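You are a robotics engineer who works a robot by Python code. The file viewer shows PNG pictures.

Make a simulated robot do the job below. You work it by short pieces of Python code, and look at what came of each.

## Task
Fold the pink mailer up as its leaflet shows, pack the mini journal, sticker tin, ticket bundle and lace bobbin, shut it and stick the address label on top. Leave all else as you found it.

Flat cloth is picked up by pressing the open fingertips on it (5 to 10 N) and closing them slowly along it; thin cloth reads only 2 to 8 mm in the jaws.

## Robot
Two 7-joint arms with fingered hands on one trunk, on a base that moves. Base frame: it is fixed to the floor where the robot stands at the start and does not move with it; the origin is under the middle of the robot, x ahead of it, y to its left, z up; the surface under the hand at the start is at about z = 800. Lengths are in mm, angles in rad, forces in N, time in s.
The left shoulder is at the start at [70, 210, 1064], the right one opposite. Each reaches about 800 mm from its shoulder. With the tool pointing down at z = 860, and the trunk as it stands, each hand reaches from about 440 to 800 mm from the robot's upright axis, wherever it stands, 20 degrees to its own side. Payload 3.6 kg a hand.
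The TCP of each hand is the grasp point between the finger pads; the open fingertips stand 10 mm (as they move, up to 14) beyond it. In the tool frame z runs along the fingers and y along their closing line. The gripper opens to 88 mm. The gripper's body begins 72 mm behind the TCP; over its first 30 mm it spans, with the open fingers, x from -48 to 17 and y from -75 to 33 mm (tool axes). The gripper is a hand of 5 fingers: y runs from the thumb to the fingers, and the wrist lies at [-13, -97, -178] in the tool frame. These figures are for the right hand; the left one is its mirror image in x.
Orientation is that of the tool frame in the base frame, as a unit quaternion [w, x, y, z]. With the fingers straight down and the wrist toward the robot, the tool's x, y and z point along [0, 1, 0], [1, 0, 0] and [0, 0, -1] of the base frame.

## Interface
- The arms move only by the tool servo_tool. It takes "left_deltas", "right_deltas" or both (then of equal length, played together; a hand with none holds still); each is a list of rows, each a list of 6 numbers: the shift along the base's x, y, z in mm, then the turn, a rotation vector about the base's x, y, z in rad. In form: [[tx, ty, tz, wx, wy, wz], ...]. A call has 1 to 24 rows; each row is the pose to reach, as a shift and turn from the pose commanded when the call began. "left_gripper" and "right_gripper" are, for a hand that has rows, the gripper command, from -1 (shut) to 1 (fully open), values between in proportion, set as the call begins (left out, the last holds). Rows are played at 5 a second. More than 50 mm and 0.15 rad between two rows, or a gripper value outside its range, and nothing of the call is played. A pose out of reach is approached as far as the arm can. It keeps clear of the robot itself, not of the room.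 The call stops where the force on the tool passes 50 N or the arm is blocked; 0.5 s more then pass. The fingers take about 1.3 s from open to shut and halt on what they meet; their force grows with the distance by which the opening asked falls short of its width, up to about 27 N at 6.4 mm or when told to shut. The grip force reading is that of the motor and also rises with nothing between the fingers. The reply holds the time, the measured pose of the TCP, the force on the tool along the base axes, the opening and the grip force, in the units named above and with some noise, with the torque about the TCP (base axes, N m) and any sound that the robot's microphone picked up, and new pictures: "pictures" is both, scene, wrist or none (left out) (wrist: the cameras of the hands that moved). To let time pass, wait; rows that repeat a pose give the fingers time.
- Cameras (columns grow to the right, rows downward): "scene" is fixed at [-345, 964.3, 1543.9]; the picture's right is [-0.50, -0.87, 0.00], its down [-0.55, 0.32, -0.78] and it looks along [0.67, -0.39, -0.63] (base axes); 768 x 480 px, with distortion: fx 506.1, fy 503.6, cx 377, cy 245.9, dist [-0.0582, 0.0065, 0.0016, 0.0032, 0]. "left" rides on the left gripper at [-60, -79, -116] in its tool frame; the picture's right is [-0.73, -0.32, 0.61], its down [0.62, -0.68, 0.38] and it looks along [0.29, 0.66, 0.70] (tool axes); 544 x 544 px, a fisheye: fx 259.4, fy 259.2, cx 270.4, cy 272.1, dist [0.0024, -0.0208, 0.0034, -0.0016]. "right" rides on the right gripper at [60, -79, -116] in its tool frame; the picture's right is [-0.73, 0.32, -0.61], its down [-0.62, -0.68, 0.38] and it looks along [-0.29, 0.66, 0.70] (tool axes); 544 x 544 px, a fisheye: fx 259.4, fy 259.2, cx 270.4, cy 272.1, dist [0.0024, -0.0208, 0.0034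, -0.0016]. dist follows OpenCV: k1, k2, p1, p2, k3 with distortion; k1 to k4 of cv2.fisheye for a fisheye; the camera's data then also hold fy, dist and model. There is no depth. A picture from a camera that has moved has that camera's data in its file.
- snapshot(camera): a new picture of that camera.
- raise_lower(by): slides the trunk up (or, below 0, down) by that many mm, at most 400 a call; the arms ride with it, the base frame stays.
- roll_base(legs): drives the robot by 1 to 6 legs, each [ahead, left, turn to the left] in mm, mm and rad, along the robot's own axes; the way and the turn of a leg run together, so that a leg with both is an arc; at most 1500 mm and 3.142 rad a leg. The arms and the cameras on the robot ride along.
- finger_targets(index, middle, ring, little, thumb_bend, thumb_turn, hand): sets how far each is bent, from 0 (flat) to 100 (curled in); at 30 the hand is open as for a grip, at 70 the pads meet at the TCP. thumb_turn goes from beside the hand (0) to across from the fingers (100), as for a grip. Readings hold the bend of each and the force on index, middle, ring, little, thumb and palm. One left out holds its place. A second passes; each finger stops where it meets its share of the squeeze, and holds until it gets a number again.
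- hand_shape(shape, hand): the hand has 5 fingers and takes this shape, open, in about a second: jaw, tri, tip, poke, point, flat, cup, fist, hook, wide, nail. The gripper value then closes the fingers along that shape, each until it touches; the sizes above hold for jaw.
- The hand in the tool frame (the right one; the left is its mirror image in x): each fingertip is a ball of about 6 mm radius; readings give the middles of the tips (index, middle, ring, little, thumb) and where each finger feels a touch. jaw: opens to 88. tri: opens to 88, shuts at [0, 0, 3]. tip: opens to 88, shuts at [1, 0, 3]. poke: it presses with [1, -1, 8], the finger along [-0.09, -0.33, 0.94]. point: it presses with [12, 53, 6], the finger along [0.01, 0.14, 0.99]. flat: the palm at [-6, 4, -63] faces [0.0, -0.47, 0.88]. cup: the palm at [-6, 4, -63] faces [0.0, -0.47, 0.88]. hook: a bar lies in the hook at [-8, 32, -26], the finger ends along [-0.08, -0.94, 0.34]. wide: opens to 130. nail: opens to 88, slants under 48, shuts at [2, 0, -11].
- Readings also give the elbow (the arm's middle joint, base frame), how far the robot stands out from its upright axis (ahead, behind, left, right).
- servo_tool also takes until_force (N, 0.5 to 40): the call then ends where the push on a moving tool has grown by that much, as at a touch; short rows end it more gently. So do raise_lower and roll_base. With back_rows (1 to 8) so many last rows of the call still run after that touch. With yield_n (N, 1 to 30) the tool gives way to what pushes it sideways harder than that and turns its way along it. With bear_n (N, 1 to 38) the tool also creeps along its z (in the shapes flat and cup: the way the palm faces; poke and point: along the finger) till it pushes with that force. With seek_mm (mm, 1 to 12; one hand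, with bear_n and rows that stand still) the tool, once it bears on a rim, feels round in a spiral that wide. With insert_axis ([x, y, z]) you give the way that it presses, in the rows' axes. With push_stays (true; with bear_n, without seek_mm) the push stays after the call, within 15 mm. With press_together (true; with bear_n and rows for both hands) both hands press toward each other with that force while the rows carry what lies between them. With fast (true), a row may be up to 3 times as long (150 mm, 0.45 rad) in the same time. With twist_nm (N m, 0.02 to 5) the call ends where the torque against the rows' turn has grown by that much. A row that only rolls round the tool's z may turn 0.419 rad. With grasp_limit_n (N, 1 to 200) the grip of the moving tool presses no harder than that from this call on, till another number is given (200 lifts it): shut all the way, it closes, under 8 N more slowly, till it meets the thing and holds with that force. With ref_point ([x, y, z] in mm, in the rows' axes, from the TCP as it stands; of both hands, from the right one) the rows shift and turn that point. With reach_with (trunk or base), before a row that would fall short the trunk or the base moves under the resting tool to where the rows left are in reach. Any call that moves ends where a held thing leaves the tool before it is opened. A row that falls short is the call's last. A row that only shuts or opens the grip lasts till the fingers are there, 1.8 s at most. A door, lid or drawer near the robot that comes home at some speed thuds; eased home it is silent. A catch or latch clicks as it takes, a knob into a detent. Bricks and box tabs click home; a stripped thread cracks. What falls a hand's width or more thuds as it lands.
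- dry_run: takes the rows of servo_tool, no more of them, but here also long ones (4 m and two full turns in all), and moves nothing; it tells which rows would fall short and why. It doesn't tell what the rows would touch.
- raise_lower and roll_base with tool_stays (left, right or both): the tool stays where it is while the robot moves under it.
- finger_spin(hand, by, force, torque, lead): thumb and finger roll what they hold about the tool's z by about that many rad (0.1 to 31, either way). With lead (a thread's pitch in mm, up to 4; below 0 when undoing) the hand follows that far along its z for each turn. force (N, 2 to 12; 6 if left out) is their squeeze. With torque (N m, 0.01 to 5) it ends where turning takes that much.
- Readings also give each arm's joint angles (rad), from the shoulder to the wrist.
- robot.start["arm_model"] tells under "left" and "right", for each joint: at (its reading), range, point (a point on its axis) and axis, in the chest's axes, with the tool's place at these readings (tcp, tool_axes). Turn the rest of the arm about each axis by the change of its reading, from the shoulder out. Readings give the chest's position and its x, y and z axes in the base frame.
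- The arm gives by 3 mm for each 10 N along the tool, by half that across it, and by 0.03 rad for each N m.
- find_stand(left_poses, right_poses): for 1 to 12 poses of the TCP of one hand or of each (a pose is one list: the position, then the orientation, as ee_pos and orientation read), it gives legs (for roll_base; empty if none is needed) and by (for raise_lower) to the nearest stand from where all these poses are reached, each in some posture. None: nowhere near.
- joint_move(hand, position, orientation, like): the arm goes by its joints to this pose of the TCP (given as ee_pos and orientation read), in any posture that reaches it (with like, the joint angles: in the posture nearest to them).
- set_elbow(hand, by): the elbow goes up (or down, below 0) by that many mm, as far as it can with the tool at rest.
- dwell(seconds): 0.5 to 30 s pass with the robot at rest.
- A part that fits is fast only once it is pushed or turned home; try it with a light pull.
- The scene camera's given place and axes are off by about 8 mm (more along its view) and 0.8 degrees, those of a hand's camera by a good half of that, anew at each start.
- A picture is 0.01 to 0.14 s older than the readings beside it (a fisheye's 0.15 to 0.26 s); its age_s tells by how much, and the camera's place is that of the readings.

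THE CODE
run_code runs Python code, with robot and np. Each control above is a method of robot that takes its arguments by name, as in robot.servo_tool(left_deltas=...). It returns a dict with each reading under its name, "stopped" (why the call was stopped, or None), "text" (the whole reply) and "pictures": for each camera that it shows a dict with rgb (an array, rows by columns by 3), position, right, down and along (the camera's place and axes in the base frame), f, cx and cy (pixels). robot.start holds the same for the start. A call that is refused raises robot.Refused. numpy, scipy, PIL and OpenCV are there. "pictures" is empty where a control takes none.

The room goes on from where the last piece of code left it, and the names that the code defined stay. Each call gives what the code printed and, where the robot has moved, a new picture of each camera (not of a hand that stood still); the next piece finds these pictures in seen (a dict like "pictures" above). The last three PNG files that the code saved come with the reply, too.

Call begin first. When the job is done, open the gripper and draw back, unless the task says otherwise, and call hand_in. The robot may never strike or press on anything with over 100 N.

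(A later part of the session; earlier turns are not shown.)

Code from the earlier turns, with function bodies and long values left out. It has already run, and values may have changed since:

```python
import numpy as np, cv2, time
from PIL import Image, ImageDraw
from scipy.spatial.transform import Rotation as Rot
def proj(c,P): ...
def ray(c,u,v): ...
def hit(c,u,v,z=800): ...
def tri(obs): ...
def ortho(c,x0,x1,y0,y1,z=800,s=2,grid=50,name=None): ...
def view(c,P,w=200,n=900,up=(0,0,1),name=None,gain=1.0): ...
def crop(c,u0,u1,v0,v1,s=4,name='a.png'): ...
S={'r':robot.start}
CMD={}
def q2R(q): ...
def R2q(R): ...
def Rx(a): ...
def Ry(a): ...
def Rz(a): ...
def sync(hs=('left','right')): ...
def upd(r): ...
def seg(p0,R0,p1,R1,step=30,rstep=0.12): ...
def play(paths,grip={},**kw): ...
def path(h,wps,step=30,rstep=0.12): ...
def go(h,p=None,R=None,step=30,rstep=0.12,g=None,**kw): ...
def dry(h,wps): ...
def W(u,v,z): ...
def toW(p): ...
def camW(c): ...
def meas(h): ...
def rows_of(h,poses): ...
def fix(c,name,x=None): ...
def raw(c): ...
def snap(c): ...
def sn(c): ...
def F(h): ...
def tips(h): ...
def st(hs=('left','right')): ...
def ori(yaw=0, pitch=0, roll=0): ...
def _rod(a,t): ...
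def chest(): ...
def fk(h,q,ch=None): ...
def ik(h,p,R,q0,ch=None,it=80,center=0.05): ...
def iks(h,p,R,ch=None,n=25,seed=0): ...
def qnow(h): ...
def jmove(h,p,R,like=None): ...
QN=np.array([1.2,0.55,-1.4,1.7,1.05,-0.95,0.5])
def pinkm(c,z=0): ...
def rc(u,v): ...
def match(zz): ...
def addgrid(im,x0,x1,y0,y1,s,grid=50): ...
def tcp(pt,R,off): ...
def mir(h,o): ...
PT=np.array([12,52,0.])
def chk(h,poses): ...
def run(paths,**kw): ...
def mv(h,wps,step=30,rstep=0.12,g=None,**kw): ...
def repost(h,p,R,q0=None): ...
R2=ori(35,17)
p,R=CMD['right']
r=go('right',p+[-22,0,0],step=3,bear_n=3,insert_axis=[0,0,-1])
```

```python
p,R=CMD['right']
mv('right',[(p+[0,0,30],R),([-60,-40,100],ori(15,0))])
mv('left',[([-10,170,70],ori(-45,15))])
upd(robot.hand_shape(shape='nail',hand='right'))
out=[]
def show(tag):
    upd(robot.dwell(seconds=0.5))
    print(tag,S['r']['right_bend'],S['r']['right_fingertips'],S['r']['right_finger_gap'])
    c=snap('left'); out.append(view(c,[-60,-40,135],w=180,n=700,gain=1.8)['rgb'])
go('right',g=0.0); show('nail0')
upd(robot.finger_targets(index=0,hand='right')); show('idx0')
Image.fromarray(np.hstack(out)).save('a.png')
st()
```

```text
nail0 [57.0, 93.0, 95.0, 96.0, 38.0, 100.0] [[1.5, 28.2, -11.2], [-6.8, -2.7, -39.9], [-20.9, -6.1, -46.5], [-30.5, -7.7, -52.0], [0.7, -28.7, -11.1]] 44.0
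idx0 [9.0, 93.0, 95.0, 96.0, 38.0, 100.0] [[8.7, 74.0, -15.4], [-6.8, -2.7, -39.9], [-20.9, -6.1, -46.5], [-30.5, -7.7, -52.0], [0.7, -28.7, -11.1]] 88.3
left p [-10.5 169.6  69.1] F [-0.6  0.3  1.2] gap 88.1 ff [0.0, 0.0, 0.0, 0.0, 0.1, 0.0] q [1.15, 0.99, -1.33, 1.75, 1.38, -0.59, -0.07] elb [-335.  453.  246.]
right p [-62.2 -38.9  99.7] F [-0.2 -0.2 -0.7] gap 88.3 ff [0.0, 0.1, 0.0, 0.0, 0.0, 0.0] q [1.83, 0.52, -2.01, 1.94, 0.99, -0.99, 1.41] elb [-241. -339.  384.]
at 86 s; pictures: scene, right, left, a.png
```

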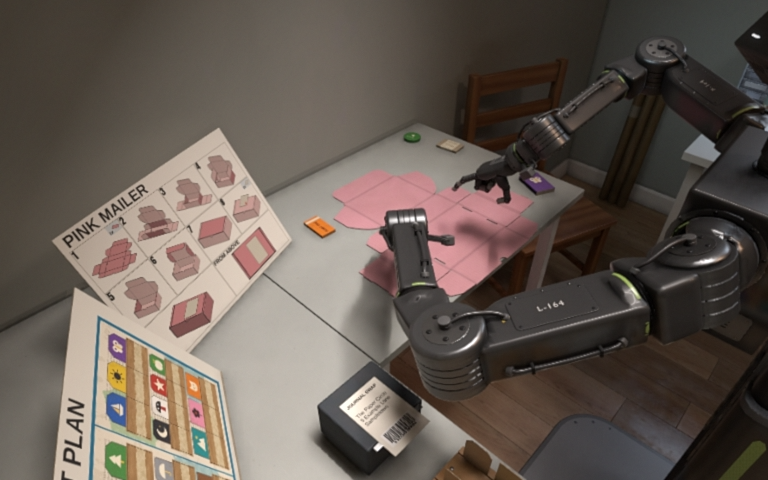

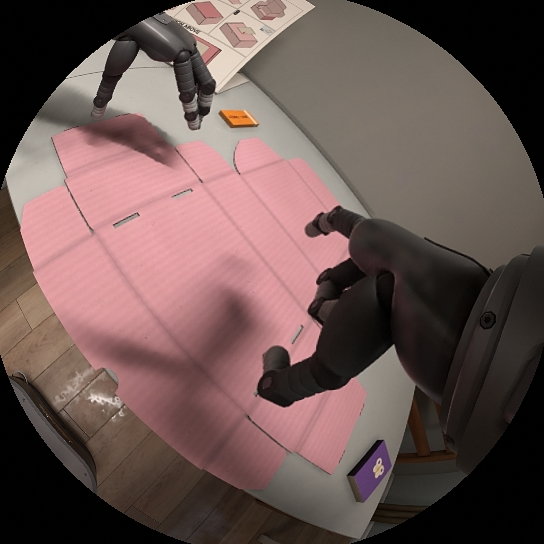

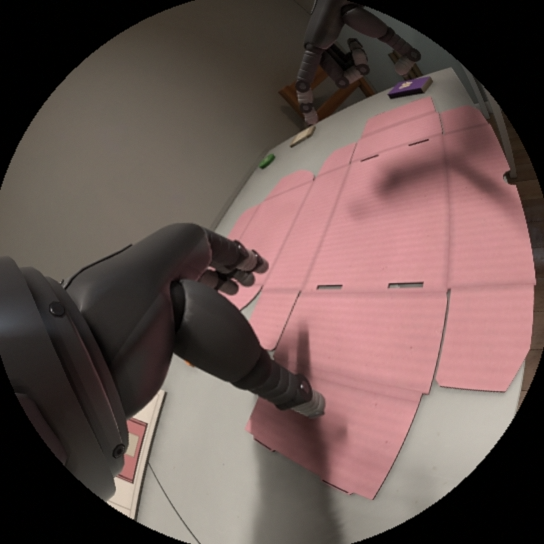

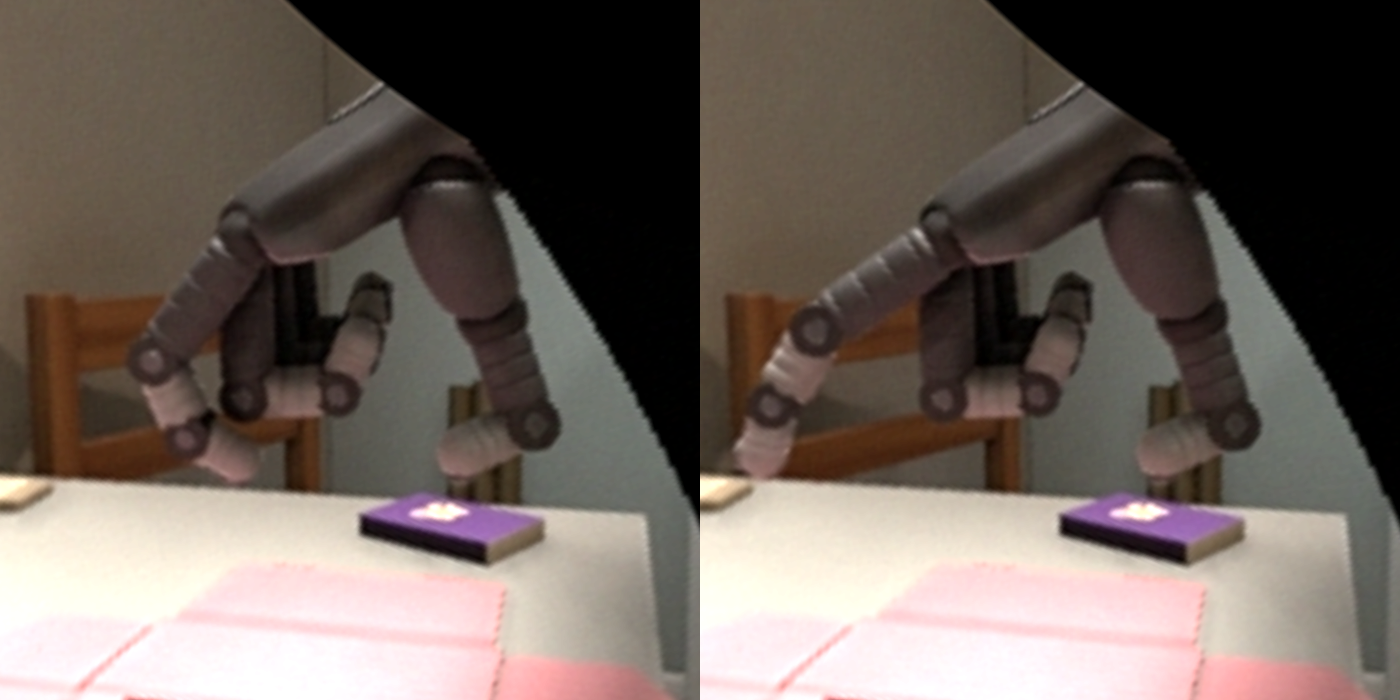

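```python
def ff(h): return np.array(S['r'][h+'_finger forces'])
def press(h,N=8,n=4,**kw):
    p,R=CMD[h]; return play({h:[(p,R)]*n},bear_n=N,push_stays=True,**kw)
def hold(h,u,v,yaw,g=0.4,N=8,pitch=1.5,roll=0,zs=2):
    R=ori(yaw,pitch,roll)
    mv(h,[([u,v,zs+20],R)],g=g)
    go(h,[u,v,zs],step=3,until_force=3)
    for i in range(4):
        press(h,N); f=ff(h); a,b=f[:4].sum(),f[4]
        print('hold',meas(h)[0],f,round(pitch,1))
        if min(a,b)>0.2*(a+b): break
        pitch+=0.9 if a>b else -0.9
        p,_=CMD[h]; go(h,p+[0,0,0.3],ori(yaw,pitch,roll))
TB=np.array([0.7,-28.7,-11.1])
R=ori(12,12)
mv('right',[(tcp([-175,-45,70],R,TB),R)])
mv('left',[([0,50,60],ori(-65,1.5))])
hold('left',0,50,-65)
mv('right',[(tcp([-178,-45,-12],R,TB),R)])
st()
c=snap('left'); view(c,[-150,-45,0],w=160,n=800,name='a.png',gain=1.3)
```

```text
STOP: stopped in row 5 (left hand): the force on the tool changed by as much as was asked; the commanded pose now lies on the row's line, as far along as the tool got
hold [ 0.6 48.1 12. ] [0.1 0.6 0.1 0.  8.5 0.1] 1.5
hold [ 0.1 49.9 13.6] [1.3 0.  0.  0.  8.4 0.1] 0.6
hold [ 0.7 49.3 13.2] [0.  2.8 0.  0.1 6.3 0. ] -0.3
left p [ 0.9 49.6 13.2] F [ 0.6 -0.3  7.1] gap 58.6 ff [0.1, 2.4, 0.0, 0.2, 5.0, 0.0] q [1.22, 0.51, -1.43, 1.34, 1.53, -0.86, -0.41] elb [-246.  338.  231.]
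right p [-150.7  -39.9  -17.4] F [1.4 0.6 4.1] gap 95.8 ff [0.0, 3.7, 0.0, 0.0, 0.1, 0.0] q [1.5, 0.49, -2.19, 2.2, 0.21, -1.31, 1.97] elb [-235. -333.  279.]
at 99 s; pictures: scene, right, left, a.png
```

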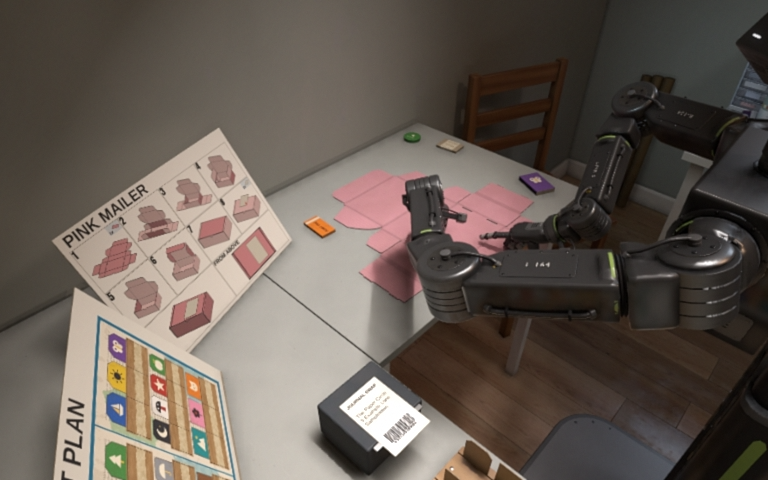

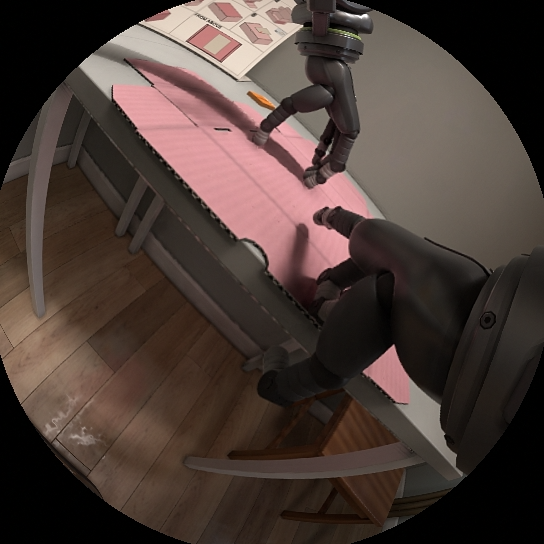

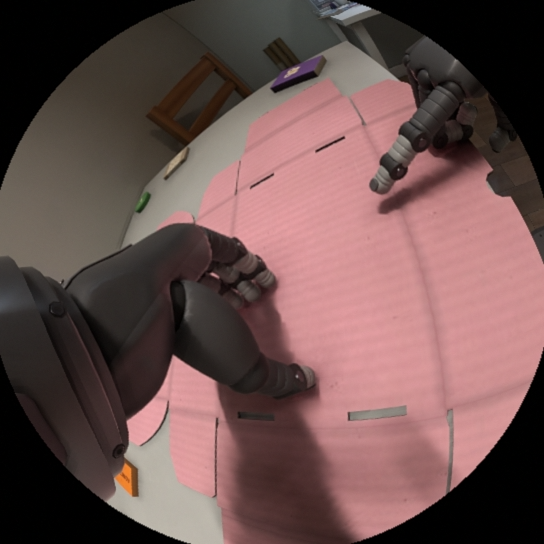

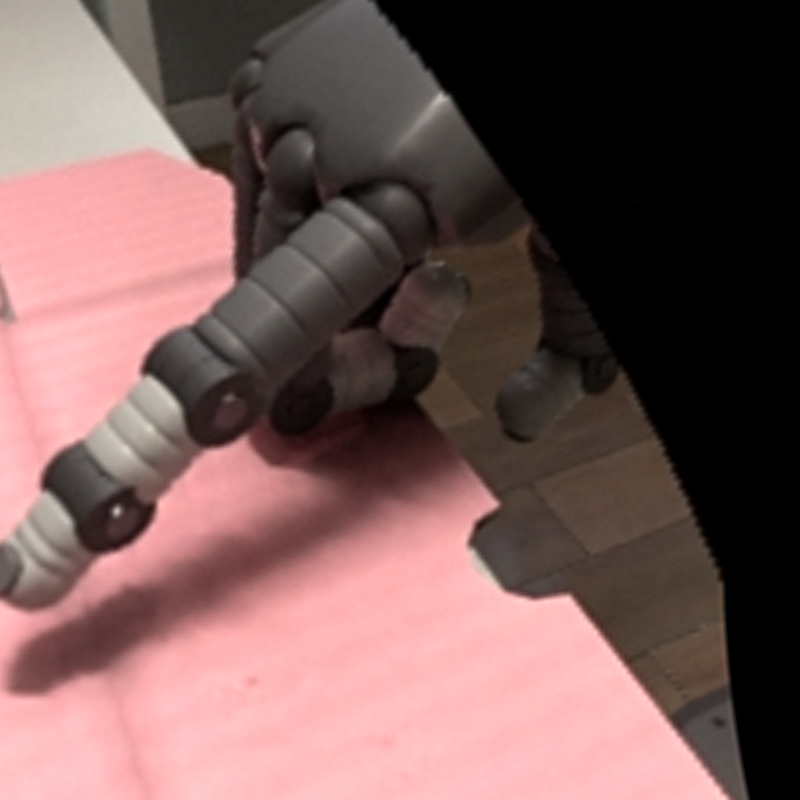

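```python
p,R=CMD['right']; mv('right',[(p+[0,0,35],R)])
upd(robot.finger_targets(index=0,middle=0,ring=0,little=0,hand='right'))
upd(robot.dwell(seconds=0.6))
print(S['r']['right_bend'],S['r']['right_fingertips'])
R=ori(12,15)
mv('right',[(tcp([-176,-45,-11],R,TB),R)],step=15); st('right'); print(tips('right'))
r=go('right',tcp([-150,-45,-11],R,TB),step=3,until_force=2); st(); print(tips('right')[4],r.get('right_touch'))
c=snap('right'); view(c,[-150,-45,0],w=140,n=800,name='a.png',gain=1.6)
```

```text
[0.0, 32.0, 41.0, 52.0, 38.0, 100.0] [[10.6, 81.5, -21.6], [-9.1, 50.3, -5.8], [-24.9, 39.9, -9.2], [-36.8, 31.4, -20.8], [0.7, -28.7, -11.1]]
right p [-148.   -40.   -14.8] F [ 0.5 -0.8  0.2] gap 95.9 ff [0.1, 0.0, 0.1, 0.0, 0.0, 0.1] q [1.45, 0.5, -2.18, 2.19, 0.13, -1.35, 1.97] elb [-238. -330.  274.]
[[ -78.2  -14.1   26.3]
 [ -76.3  -34.1   11.4]
 [ -80.5  -52.4   14.3]
 [ -93.9  -71.    22.4]
 [-178.6  -46.6  -11.5]]
left p [ 1.1 49.4 13.1] F [0.5 0.7 8.3] gap 58.4 ff [0.1, 2.9, 0.0, 0.0, 5.0, 0.0] q [1.22, 0.5, -1.43, 1.33, 1.53, -0.86, -0.42] elb [-247.  336.  230.]
right p [-121.3  -39.9  -14.2] F [ 0.   0.1 -0.3] gap 95.9 ff [0.1, 0.0, 0.0, 0.0, 0.4, 0.0] q [1.47, 0.5, -2.16, 2.12, 0.16, -1.26, 1.94] elb [-236. -334.  279.]
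[-151.9  -46.5  -10.8] [None, None, None, None, [-1.2, -22.9, -10.2]]
at 106 s; pictures: scene, right, a.png
```

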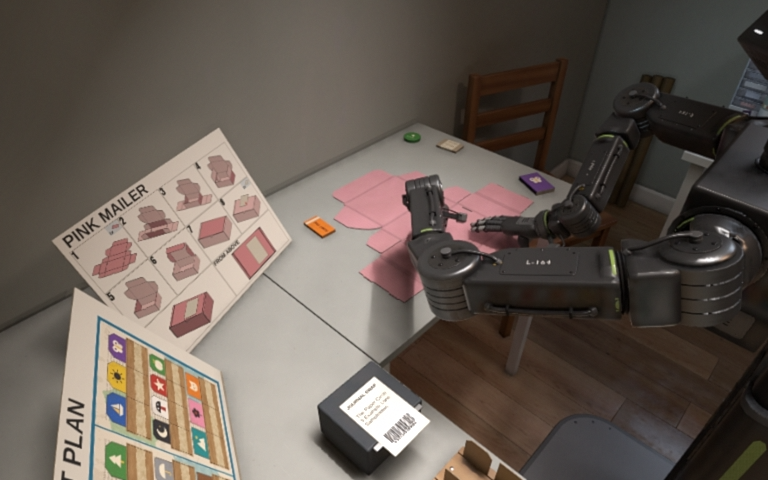

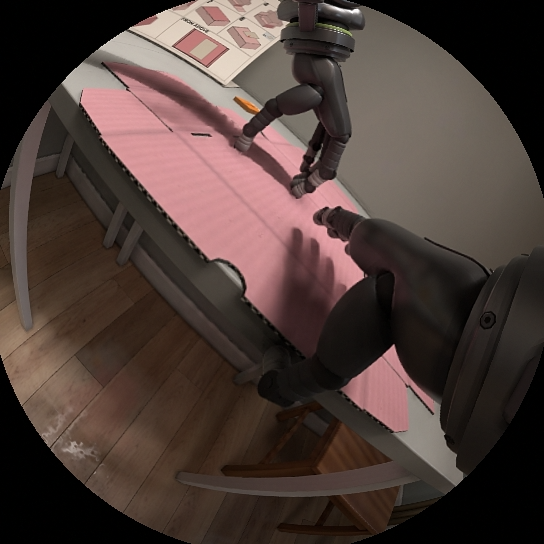

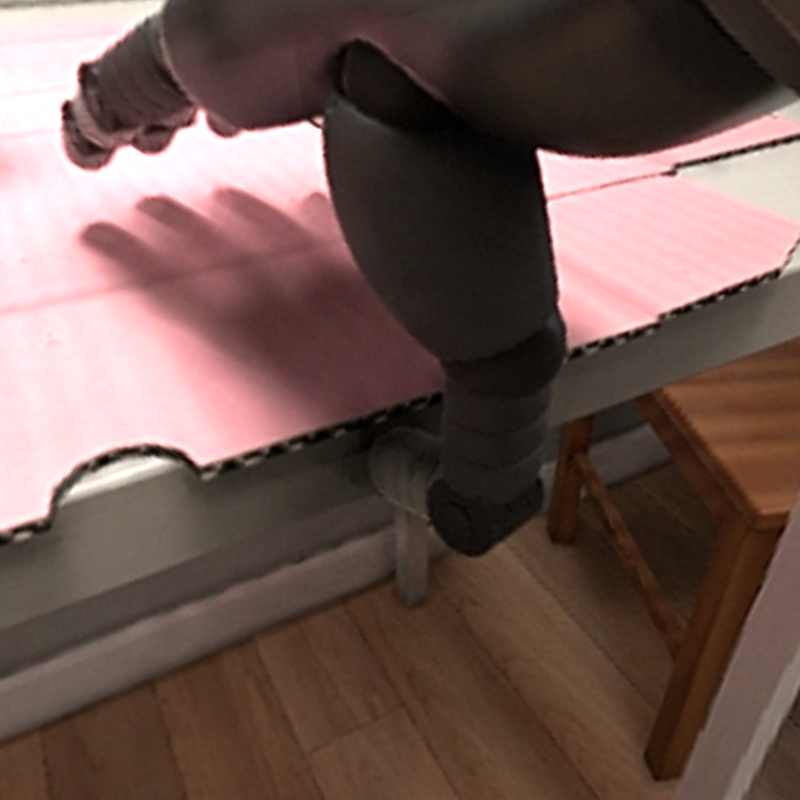

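```python
upd(robot.finger_targets(index=0,middle=0,ring=0,little=0,hand='right'))
print(S['r']['right_bend'],S['r']['right_fingertips'])
def fw(th,r=60,d=7.5,uc=-86,v=-45):
    t=np.radians(th); return np.array([uc-r*np.cos(t)-d*np.sin(t),v,r*np.sin(t)-d*np.cos(t)+1])
R=ori(12,15)
mv('right',[(tcp([-152.5,-45,-11],R,TB),R),(tcp([-152.5,-45,6],R,TB),R)],step=4); print(ff('right'),tips('right')[4],S['r'].get('right_touch'))
for th,yaw in ((20,10),(30,8),(45,6),(60,4)):
    R=ori(yaw,15); mv('right',[(tcp(fw(th),R,TB),R)],step=5); print(th,ff('right'),tips('right')[4],S['r'].get('right_touch'),ff('left'))
```

```text
[0.0, 0.0, 0.0, 0.0, 38.0, 100.0] [[10.6, 81.5, -21.6], [-8.7, 89.1, -16.1], [-27.9, 82.2, -19.9], [-44.5, 63.6, -31.1], [-0.1, -29.5, -11.0]]
[0.  0.  0.  0.  1.9 0. ] [-156.2  -46.2    4.6] [None, None, None, None, [-0.3, -25.8, -14.8]]
20 [0.  0.  0.  0.  3.4 0. ] [-148.7  -46.6   12.8] [None, None, None, None, [0.0, -29.0, -15.4]] [0.1 2.3 0.  0.  6.  0. ]
30 [0.1 0.  0.  0.1 3.8 0. ] [-147.3  -47.6   22.7] [None, None, None, None, [0.6, -27.7, -13.4]] [0.  2.2 0.1 0.  6.3 0. ]
45 [0.  0.  0.1 0.  4.4 0. ] [-139.3  -47.1   35.7] [None, None, None, None, [-0.1, -27.8, -14.4]] [0.7 1.6 0.  0.1 6.5 0.1]
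60 [0.1 0.1 0.  0.  4.5 0. ] [-127.   -46.9   47.7] [None, None, None, None, [-0.7, -26.4, -13.0]] [0.9 1.4 0.  0.1 6.6 0. ]
at 113 s; pictures: scene, right, left
```

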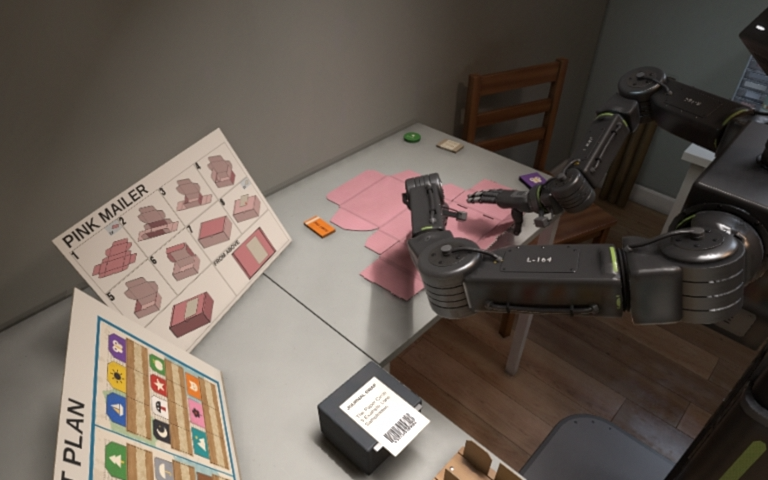

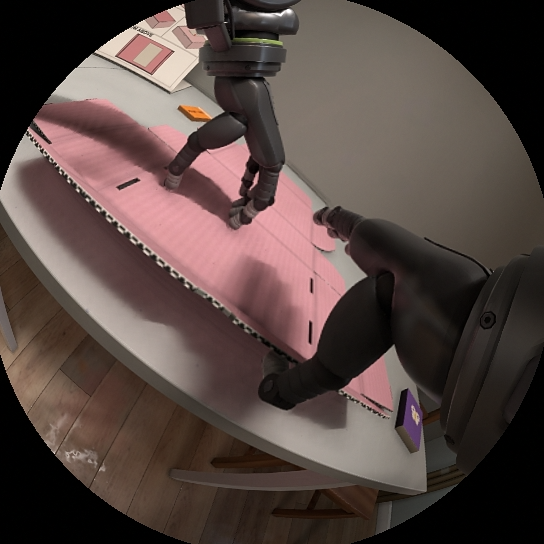

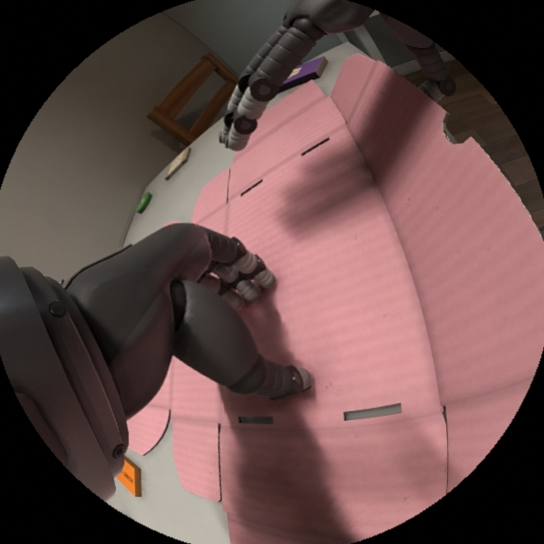

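```python
st(); print(tips('left'))
cl=snap('left'); cr=snap('right')
ortho(cl,-200,350,-300,300,z=1,s=1.6,name='a.png')
ortho(snap('scene'),-200,380,-300,300,z=1,s=1.6,name='b.png')
view(cr,[-90,0,20],w=300,n=900,name='c.png',gain=1.3)
```

```text
left p [ 0.4 48.7 16.7] F [ 3.2 -0.2  8.8] gap 59.1 ff [0.9, 1.4, 0.0, 0.1, 6.6, 0.0] q [1.22, 0.5, -1.43, 1.33, 1.53, -0.86, -0.42] elb [-249.  333.  234.]
right p [-94.  -44.3  44.7] F [-3.5 -1.3 -2.2] gap 97.5 ff [0.1, 0.1, 0.0, 0.0, 4.5, 0.0] q [1.57, 0.5, -2.06, 2.13, 0.36, -1.36, 1.92] elb [-234. -333.  313.]
[[ 10.4  13.9  13.4]
 [ 24.6  20.   14. ]
 [ 36.1  24.4  16.5]
 [ 48.9  29.8  27.8]
 [-11.8  80.8  14.7]]
at 113 s; pictures: a.png, b.png, c.png
```

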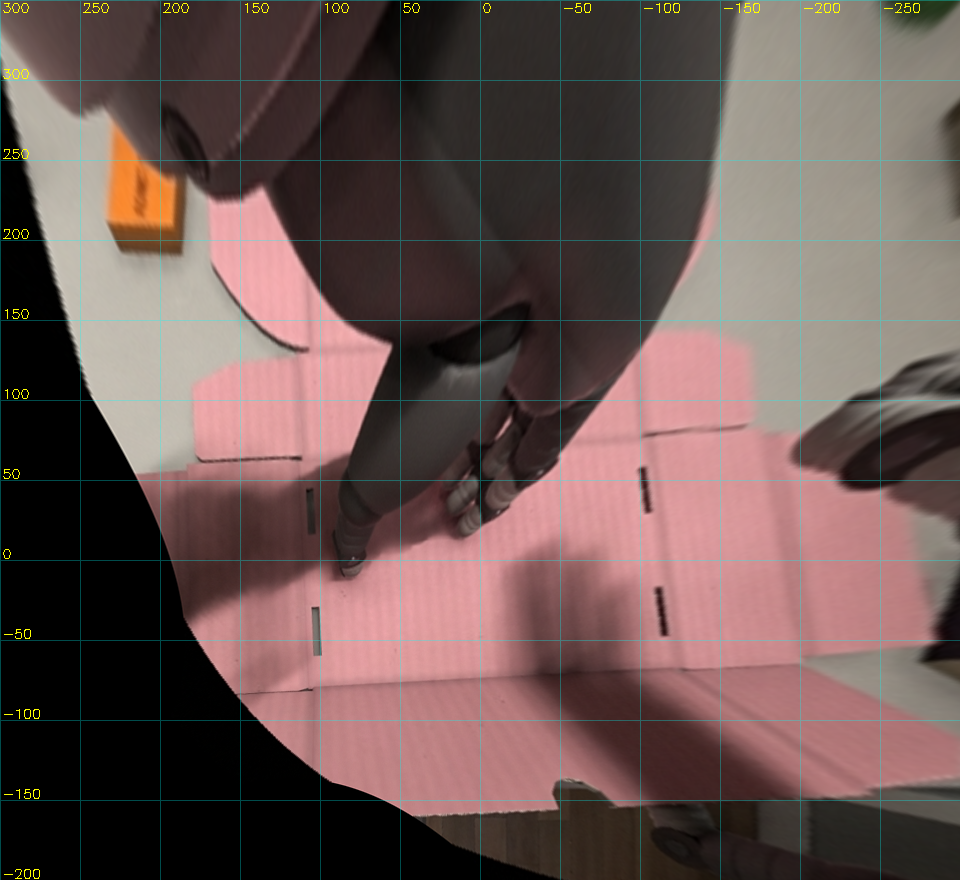

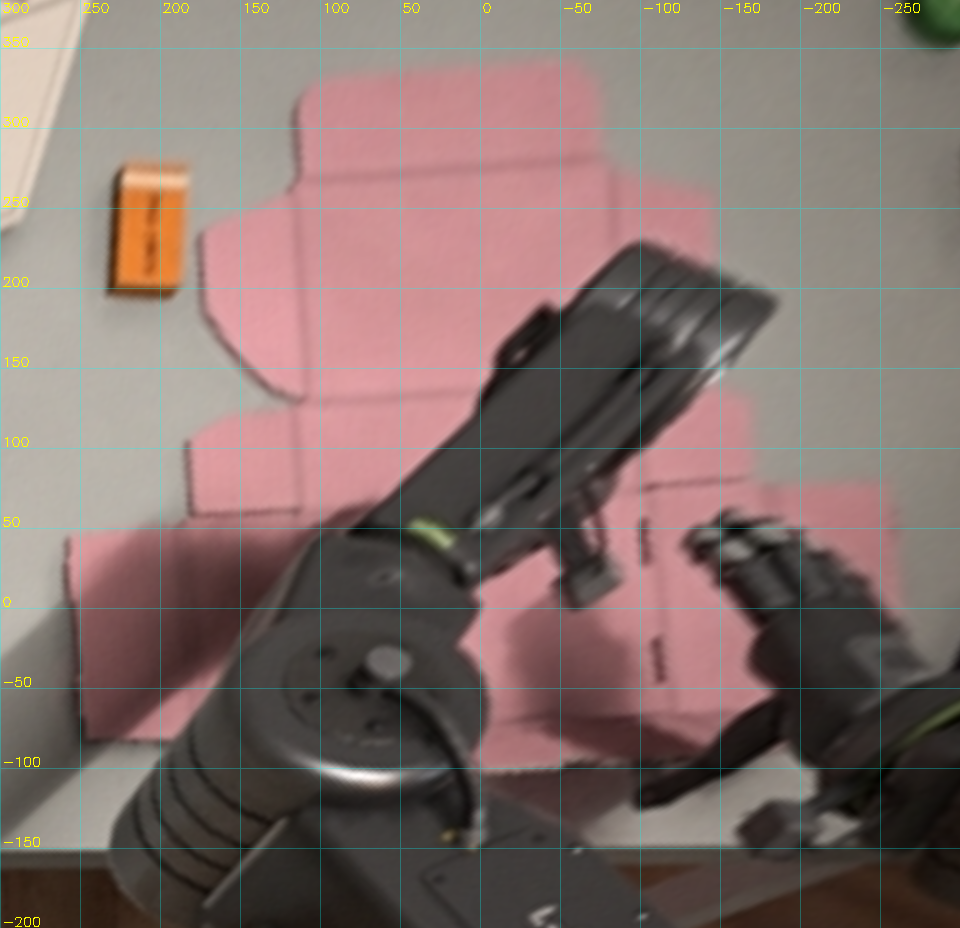

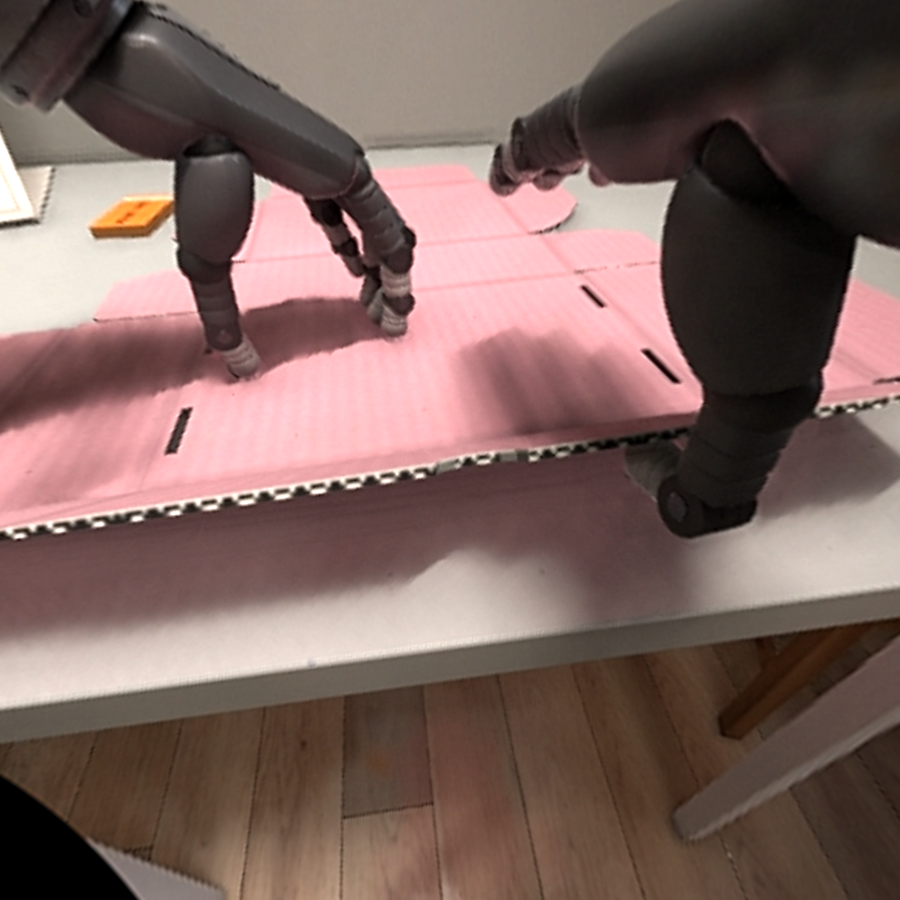

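```python
for th in (52,45,38,31,24,17):
    R=ori(4,15); mv('right',[(tcp(fw(th),R,TB),R)],step=5); print(th,ff('right')[4],tips('right')[4],meas('left')[0])
    if ff('right')[4]<0.15: break
cr=snap('right');view(cr,[-90,0,20],w=300,n=900,name='c.png',gain=1.3)
```

```text
52 2.8 [-129.7  -47.1   42.3] [ 1.  49.8 15.5]
45 2.0 [-135.3  -48.3   37.3] [ 0.5 49.2 14.9]
38 1.9 [-140.5  -45.2   31.4] [ 0.3 49.7 13.5]
31 0.9 [-144.1  -46.    25. ] [ 1.2 48.6 12.6]
24 0.2 [-146.3  -46.7   17.8] [ 1.3 48.6 12.6]
17 0.0 [-147.9  -46.1   10.8] [ 1.3 48.5 12.6]
at 118 s; pictures: scene, right, left, c.png
```

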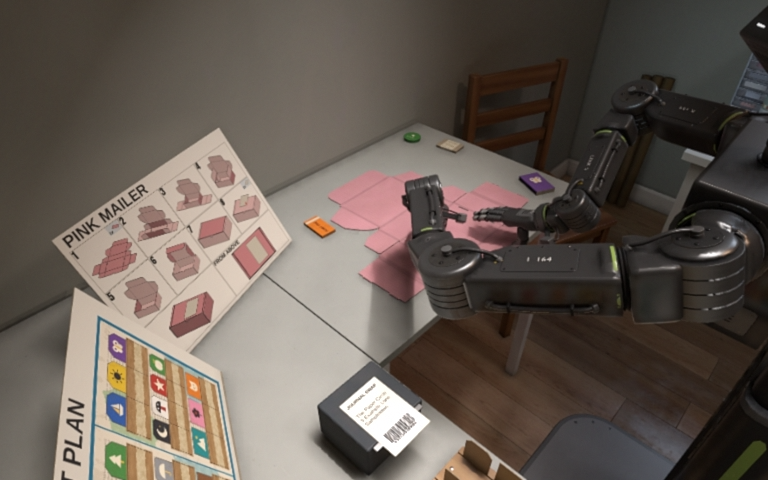

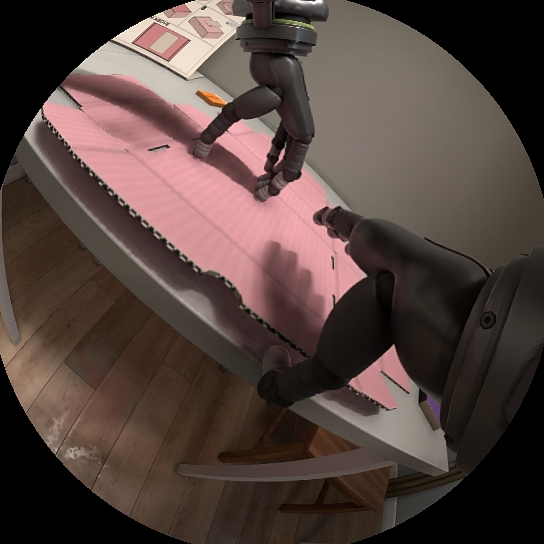

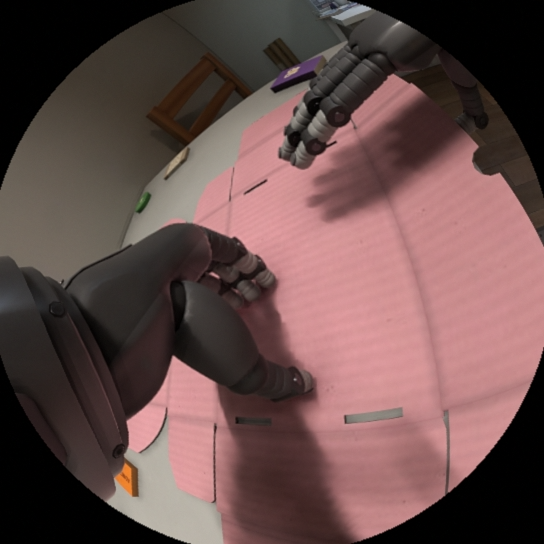

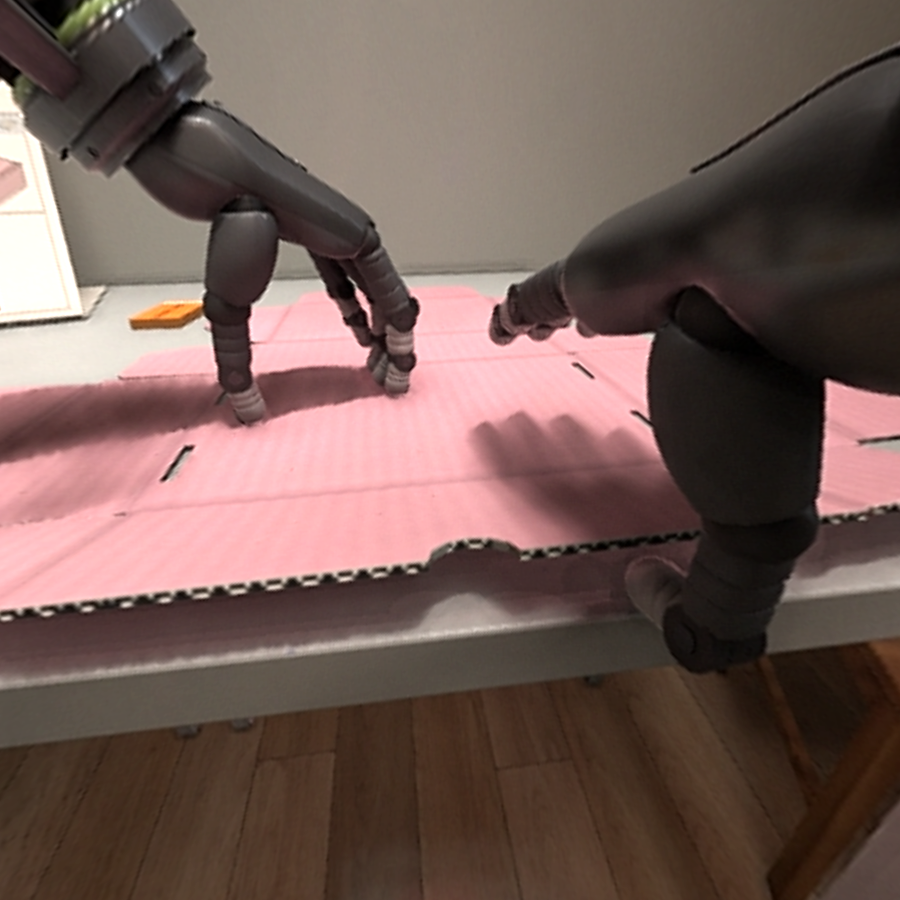

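```python
def test(h,poses,du=0,dv=0,dz=0,q0=None):
    ch=chest(); ch=(ch[0]+[du,dv,dz],ch[1]); q=QN.copy() if q0 is None else np.array(q0); out=[]
    for p,R in poses:
        q,e,mg,pts=ik(h,p,R,q,ch); out.append(f"[{' '.join('%.2f'%a for a in q)}] e{e:.0f} m{mg:.2f} elb{pts[3].round().astype(int).tolist()}")
    print(h,du,dv,dz,'\n   '+'\n   '.join(out))
for du,dz in ((0,0),(0,-80),(-50,-80)):
    test('left',[([-35,30,12],ori(-85)),([-35,30,12],ori(-70))],du,0,dz)
    R=ori(30,40); R2=ori(25,20)
    test('right',[(tcp([-140,10,6],R,PT),R),(tcp([-60,10,55],R2,PT),R2)],du,0,dz)
```

```text
left 0 0 0 
   [1.23 0.47 -1.48 1.32 1.75 -0.94 -0.82] e0 m0.48 elb[-242, 325, 239]
   [1.21 0.52 -1.48 1.46 1.50 -0.83 -0.39] e0 m0.58 elb[-250, 340, 235]
right 0 0 0 
   [0.14 0.68 -1.06 2.09 -0.78 -0.63 1.30] e0 m0.42 elb[-461, -382, 82]
   [0.72 0.64 -1.21 2.13 0.11 -1.11 1.00] e0 m0.31 elb[-331, -371, 142]
left 0 0 -80 
   [1.43 0.51 -1.54 1.41 1.86 -0.98 -0.72] e0 m0.43 elb[-234, 337, 212]
   [1.42 0.57 -1.54 1.55 1.63 -0.89 -0.31] e0 m0.53 elb[-241, 351, 211]
right 0 0 -80 
   [0.27 0.74 -1.07 2.33 -0.49 -0.82 1.10] e0 m0.18 elb[-433, -396, 20]
   [1.30 0.71 -1.58 2.24 0.35 -1.17 1.31] e0 m0.24 elb[-270, -387, 183]
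left -50 0 -80 
   [1.43 0.37 -1.53 1.09 1.96 -1.06 -0.91] e0 m0.35 elb[-269, 296, 213]
   [1.41 0.45 -1.51 1.26 1.74 -0.93 -0.51] e0 m0.48 elb[-276, 317, 209]
right -50 0 -80 
   [0.42 0.71 -1.08 2.20 -0.38 -0.76 1.11] e0 m0.32 elb[-449, -390, 29]
   [1.26 0.67 -1.48 2.06 0.42 -1.06 1.17] e0 m0.35 elb[-316, -378, 174]
at 118 s; pictures: none, as the robot has not moved
```

```python
R=ori(4,15)
mv('right',[(tcp([-175,-55,8],R,TB),R),(tcp([-170,-70,80],ori(20,15),TB),ori(20,15))],step=15)
upd(robot.hand_shape(shape='point',hand='right'))
p,R=CMD['left']; mv('left',[(p+[0,0,20],R)],g=0.8)
hold('left',-32,15,-78,g=0.8,N=20,pitch=0.5)
st(); print(tips('left'))
ortho(snap('left'),-200,200,-200,200,z=1,s=2,name='a.png')
```

```text
STOP: stopped in row 5 (left hand): the force on the tool changed by as much as was asked; the commanded pose now lies on the row's line, as far along as the tool got
hold [-33.9  12.7  10.7] [ 0.2 12.8  0.   0.1  6.1  0. ] 0.5
left p [-33.9  12.7  10.7] F [-2.4  1.8 19.2] gap 80.2 ff [0.2, 12.8, 0.0, 0.1, 6.1, 0.0] q [1.17, 0.46, -1.4, 1.36, 1.59, -0.9, -0.61] elb [-245.  321.  220.]
right p [-142.3  -60.8   77.4] F [ 0.4  0.5 -0.4] gap 0.0 ff [0.1, 0.1, 0.0, 0.0, 0.0, 0.0] q [1.86, 0.6, -2.3, 2.37, 0.29, -1.11, 1.94] elb [-254. -363.  385.]
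[[-28.8 -32.4   7.8]
 [-15.7 -29.4   8.7]
 [ -1.7 -27.8  12.3]
 [  9.5 -21.5  26.9]
 [-43.6  59.    7.8]]
at 127 s; pictures: scene, right, left, a.png
```

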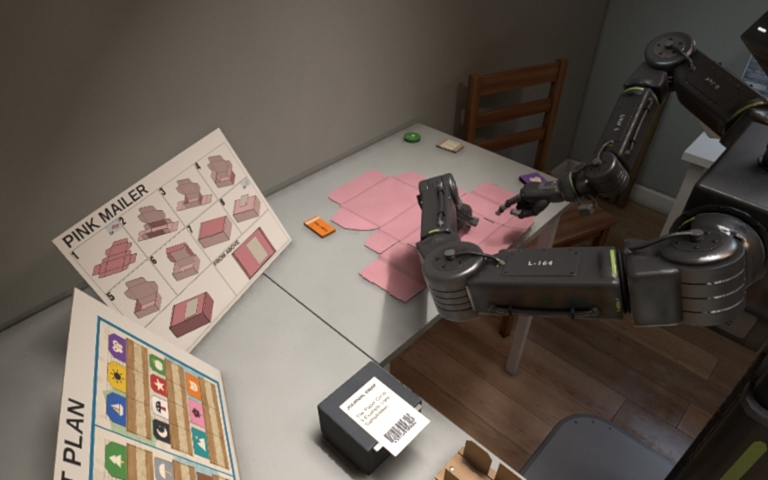

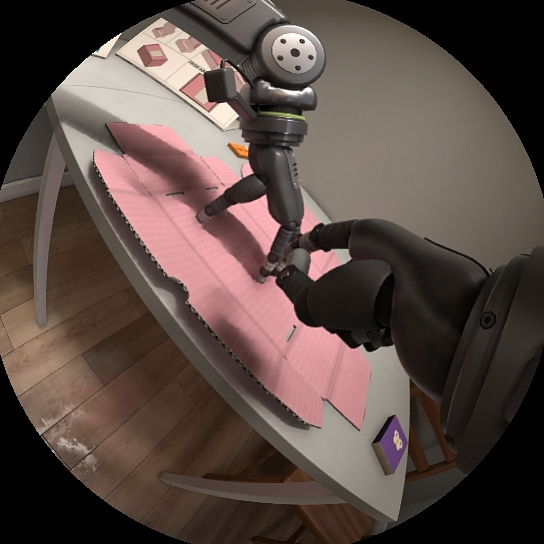

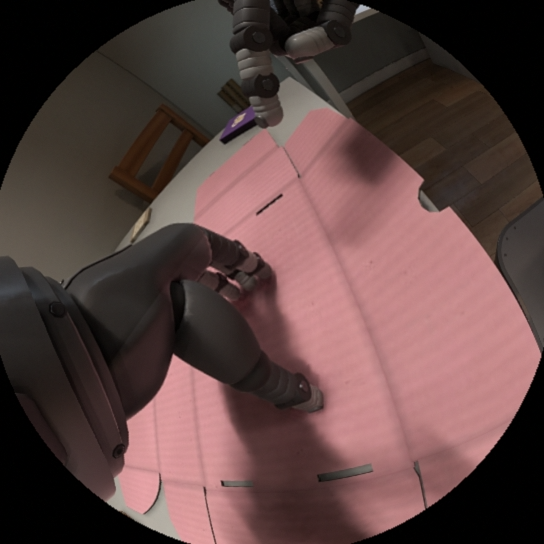

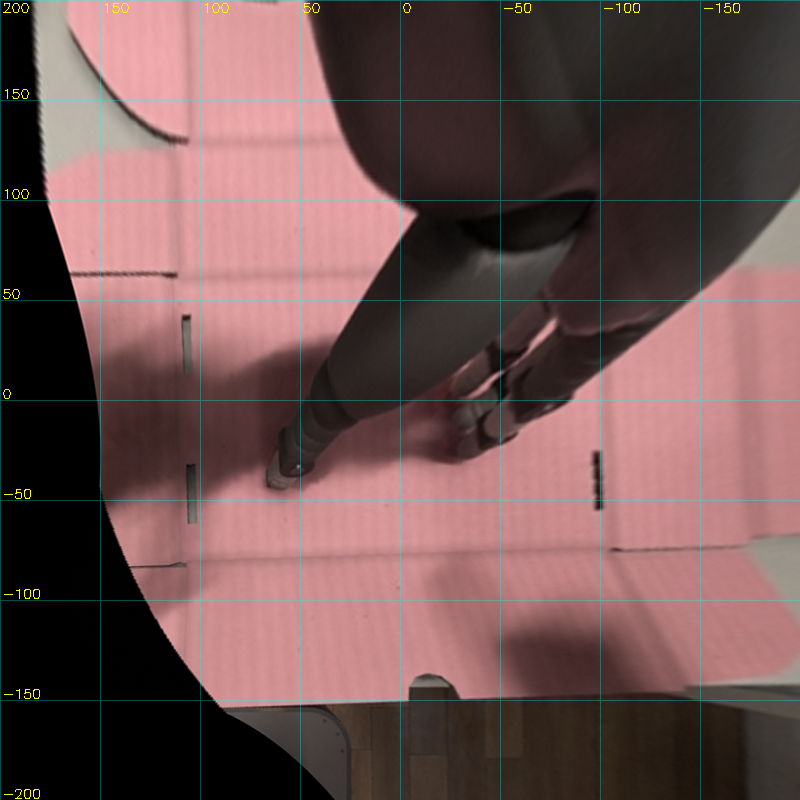

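```python
p,R=CMD['left']; mv('left',[(p+[0,0,12],R)])
hold('left',-17,15,-78,g=0.8,N=20,pitch=0.9)
R=ori(32,38)
wp=[(tcp([-150,-30,70],ori(28,25),PT),ori(28,25)),(tcp([-165,5,40],R,PT),R),(tcp([-160,15,10],R,PT),R)]
mv('right',wp,step=20); st(); print(tips('right'))
c=snap('left');view(c,[-150,10,10],w=160,n=800,name='a.png',gain=1.3)
```

```text
SHORT left 9.0 0.014 chest axes: [[0.962, 0.2729, -0.0031], [-0.2729, 0.962, 0.0002], [0.0031, 0.0007, 1.0]]
STOP: stopped in row 6 (left hand): the force on the tool changed by as much as was asked; the commanded pose now lies on the row's line, as far along as the tool got
hold [-16.1  15.2  10.7] [ 0.3 13.   0.   0.   7.1  0.1] 0.9
left p [-16.4  15.9  11.9] F [-2.9  3.6 20.1] gap 78.2 ff [0.1, 14.1, 0.1, 0.0, 6.2, 0.0] q [1.17, 0.42, -1.36, 1.27, 1.61, -0.93, -0.68] elb [-242.  312.  218.]
right p [-190.   -16.5  -22.2] F [ 0.1 -0.1  0.1] gap 0.0 ff [0.0, 0.1, 0.0, 0.1, 0.0, 0.0] q [1.0, 0.72, -2.06, 2.18, -0.77, -1.13, 1.84] elb [-310. -388.  182.]
[[-160.5   16.7   10. ]
 [-214.6  -41.1   11.9]
 [-211.8  -54.2   14.4]
 [-208.3  -64.3   17.7]
 [-192.2   -0.5   11.9]]
at 133 s; pictures: scene, right, left, a.png
```

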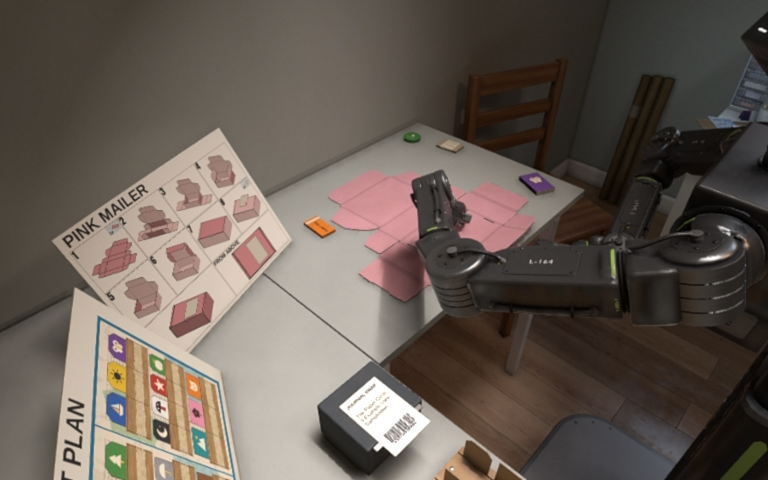

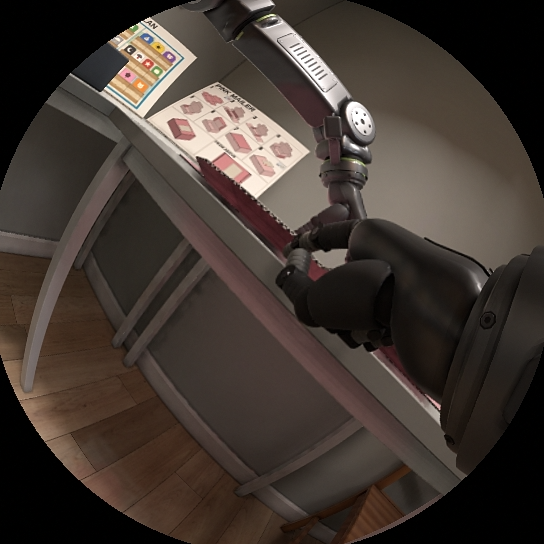

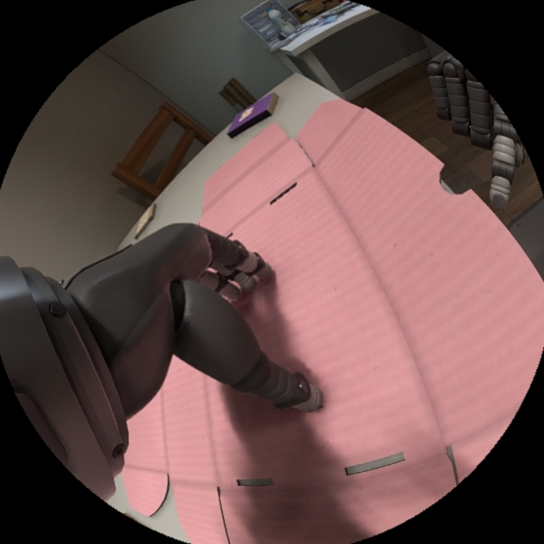

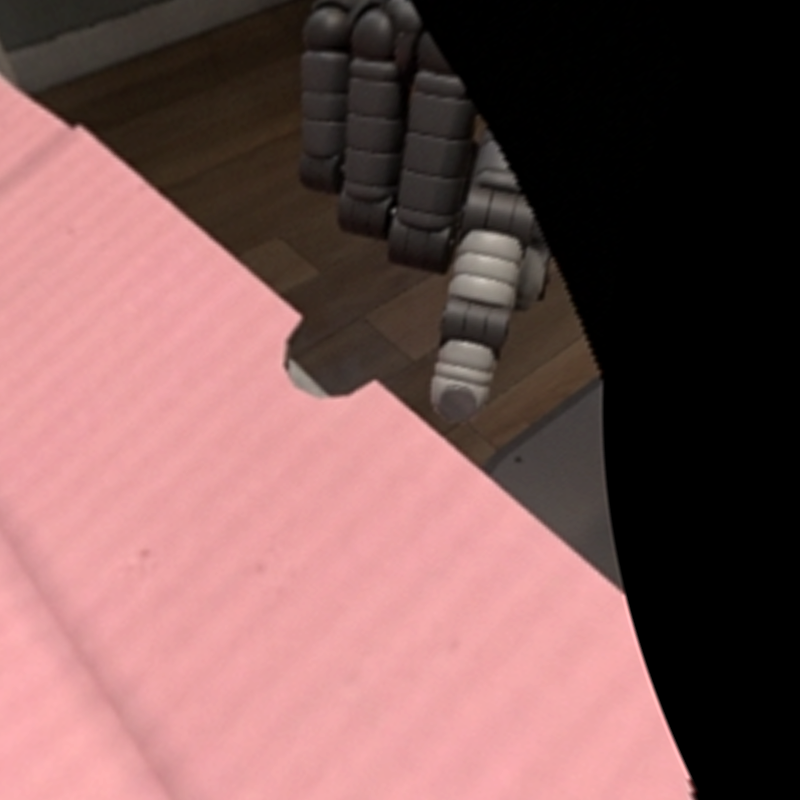

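```python
def play(paths,grip={},quiet=False,**kw):
    n=max(len(v) for v in paths.values())
    paths={h:list(v)+[v[-1]]*(n-len(v)) for h,v in paths.items()}
    i=0
    while i<n:
        j=min(n,i+24)
        args={h+'_deltas':rows_of(h,v[i:j]) for h,v in paths.items()}
        for h,g in grip.items(): args[h+'_gripper']=float(g)
        r=upd(robot.servo_tool(**args,**kw))
        for k in r:
            if 'sound' in k or 'heard' in k: print('SOUND',k,r[k])
        if r['stopped'] or 'bear_n' in kw or 'yield_n' in kw:
            sync(paths.keys())
            if r['stopped']:
                if 'as much as was asked' not in r['stopped']: print('STOP:',r['stopped'])
                return r
        else:
            for h,v in paths.items():
                CMD[h]=(np.array(v[j-1][0],float),v[j-1][1])
                e=np.linalg.norm(meas(h)[0]-CMD[h][0]); er=np.linalg.norm(Rot.from_matrix(meas(h)[1]@CMD[h][1].T).as_rotvec())
                if e>12 or er>0.08:
                    print('SHORT',h,round(e,1),round(er,3)); sync([h]); r['short']=True; return r
                if (e>2.2 or er>0.02) and np.linalg.norm(F(h))<2.2 and ff(h).max()<0.5: sync([h])
        i=j
    return r
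def fw(th,r=55,d=7.5,uc=-77,v=15):
    t=np.radians(th); return np.array([uc-r*np.cos(t)-d*np.sin(t),v,r*np.sin(t)-d*np.cos(t)+1])
R=ori(32,38)
mv('right',[(tcp([-135,15,10],R,PT),R)],step=5); print(ff('right'),tips('right')[0])
for th,pt in ((30,38),(45,38),(60,38),(75,35),(90,32)):
    R=ori(30,pt); mv('right',[(tcp(fw(th),R,PT),R)],step=5); print(th,ff('right'),tips('right')[0],S['r'].get('right_touch')[0] if S['r'].get('right_touch') else None,ff('left'),meas('left')[0])
```

```text
[1.7 0.1 0.  0.  0.  0. ] [-138.3   15.     8.1]
30 [2.8 0.  0.  0.1 0.  0. ] [-129.8   15.9   19.2] [9.7, 54.6, -17.6] [ 0.  13.7  0.1  0.1  5.9  0.1] [-16.3  15.9  11.8]
45 [4.  0.1 0.  0.  0.1 0. ] [-122.1   14.9   32.4] [9.3, 55.4, -14.0] [ 0.  14.   0.   0.   5.9  0. ] [-16.1  15.9  11.7]
60 [4.5 0.  0.1 0.  0.  0. ] [-114.5   15.2   42.5] [9.0, 58.2, -2.0] [ 0.1 15.7  0.1  0.   4.1  0. ] [-16.3  15.8  11.8]
75 [4.3 0.1 0.1 0.  0.  0.1] [-101.4   16.8   52.2] [9.0, 60.4, 3.3] [ 0.  14.2  0.   0.1  5.9  0. ] [-16.2  15.7  11.9]
90 [3.7 0.  0.  0.  0.1 0. ] [-86.7  15.5  56.9] [9.7, 60.0, 3.8] [ 0.1 13.2  0.   0.   6.   0.1] [-16.2  15.7  11.7]
at 141 s; pictures: scene, right
```

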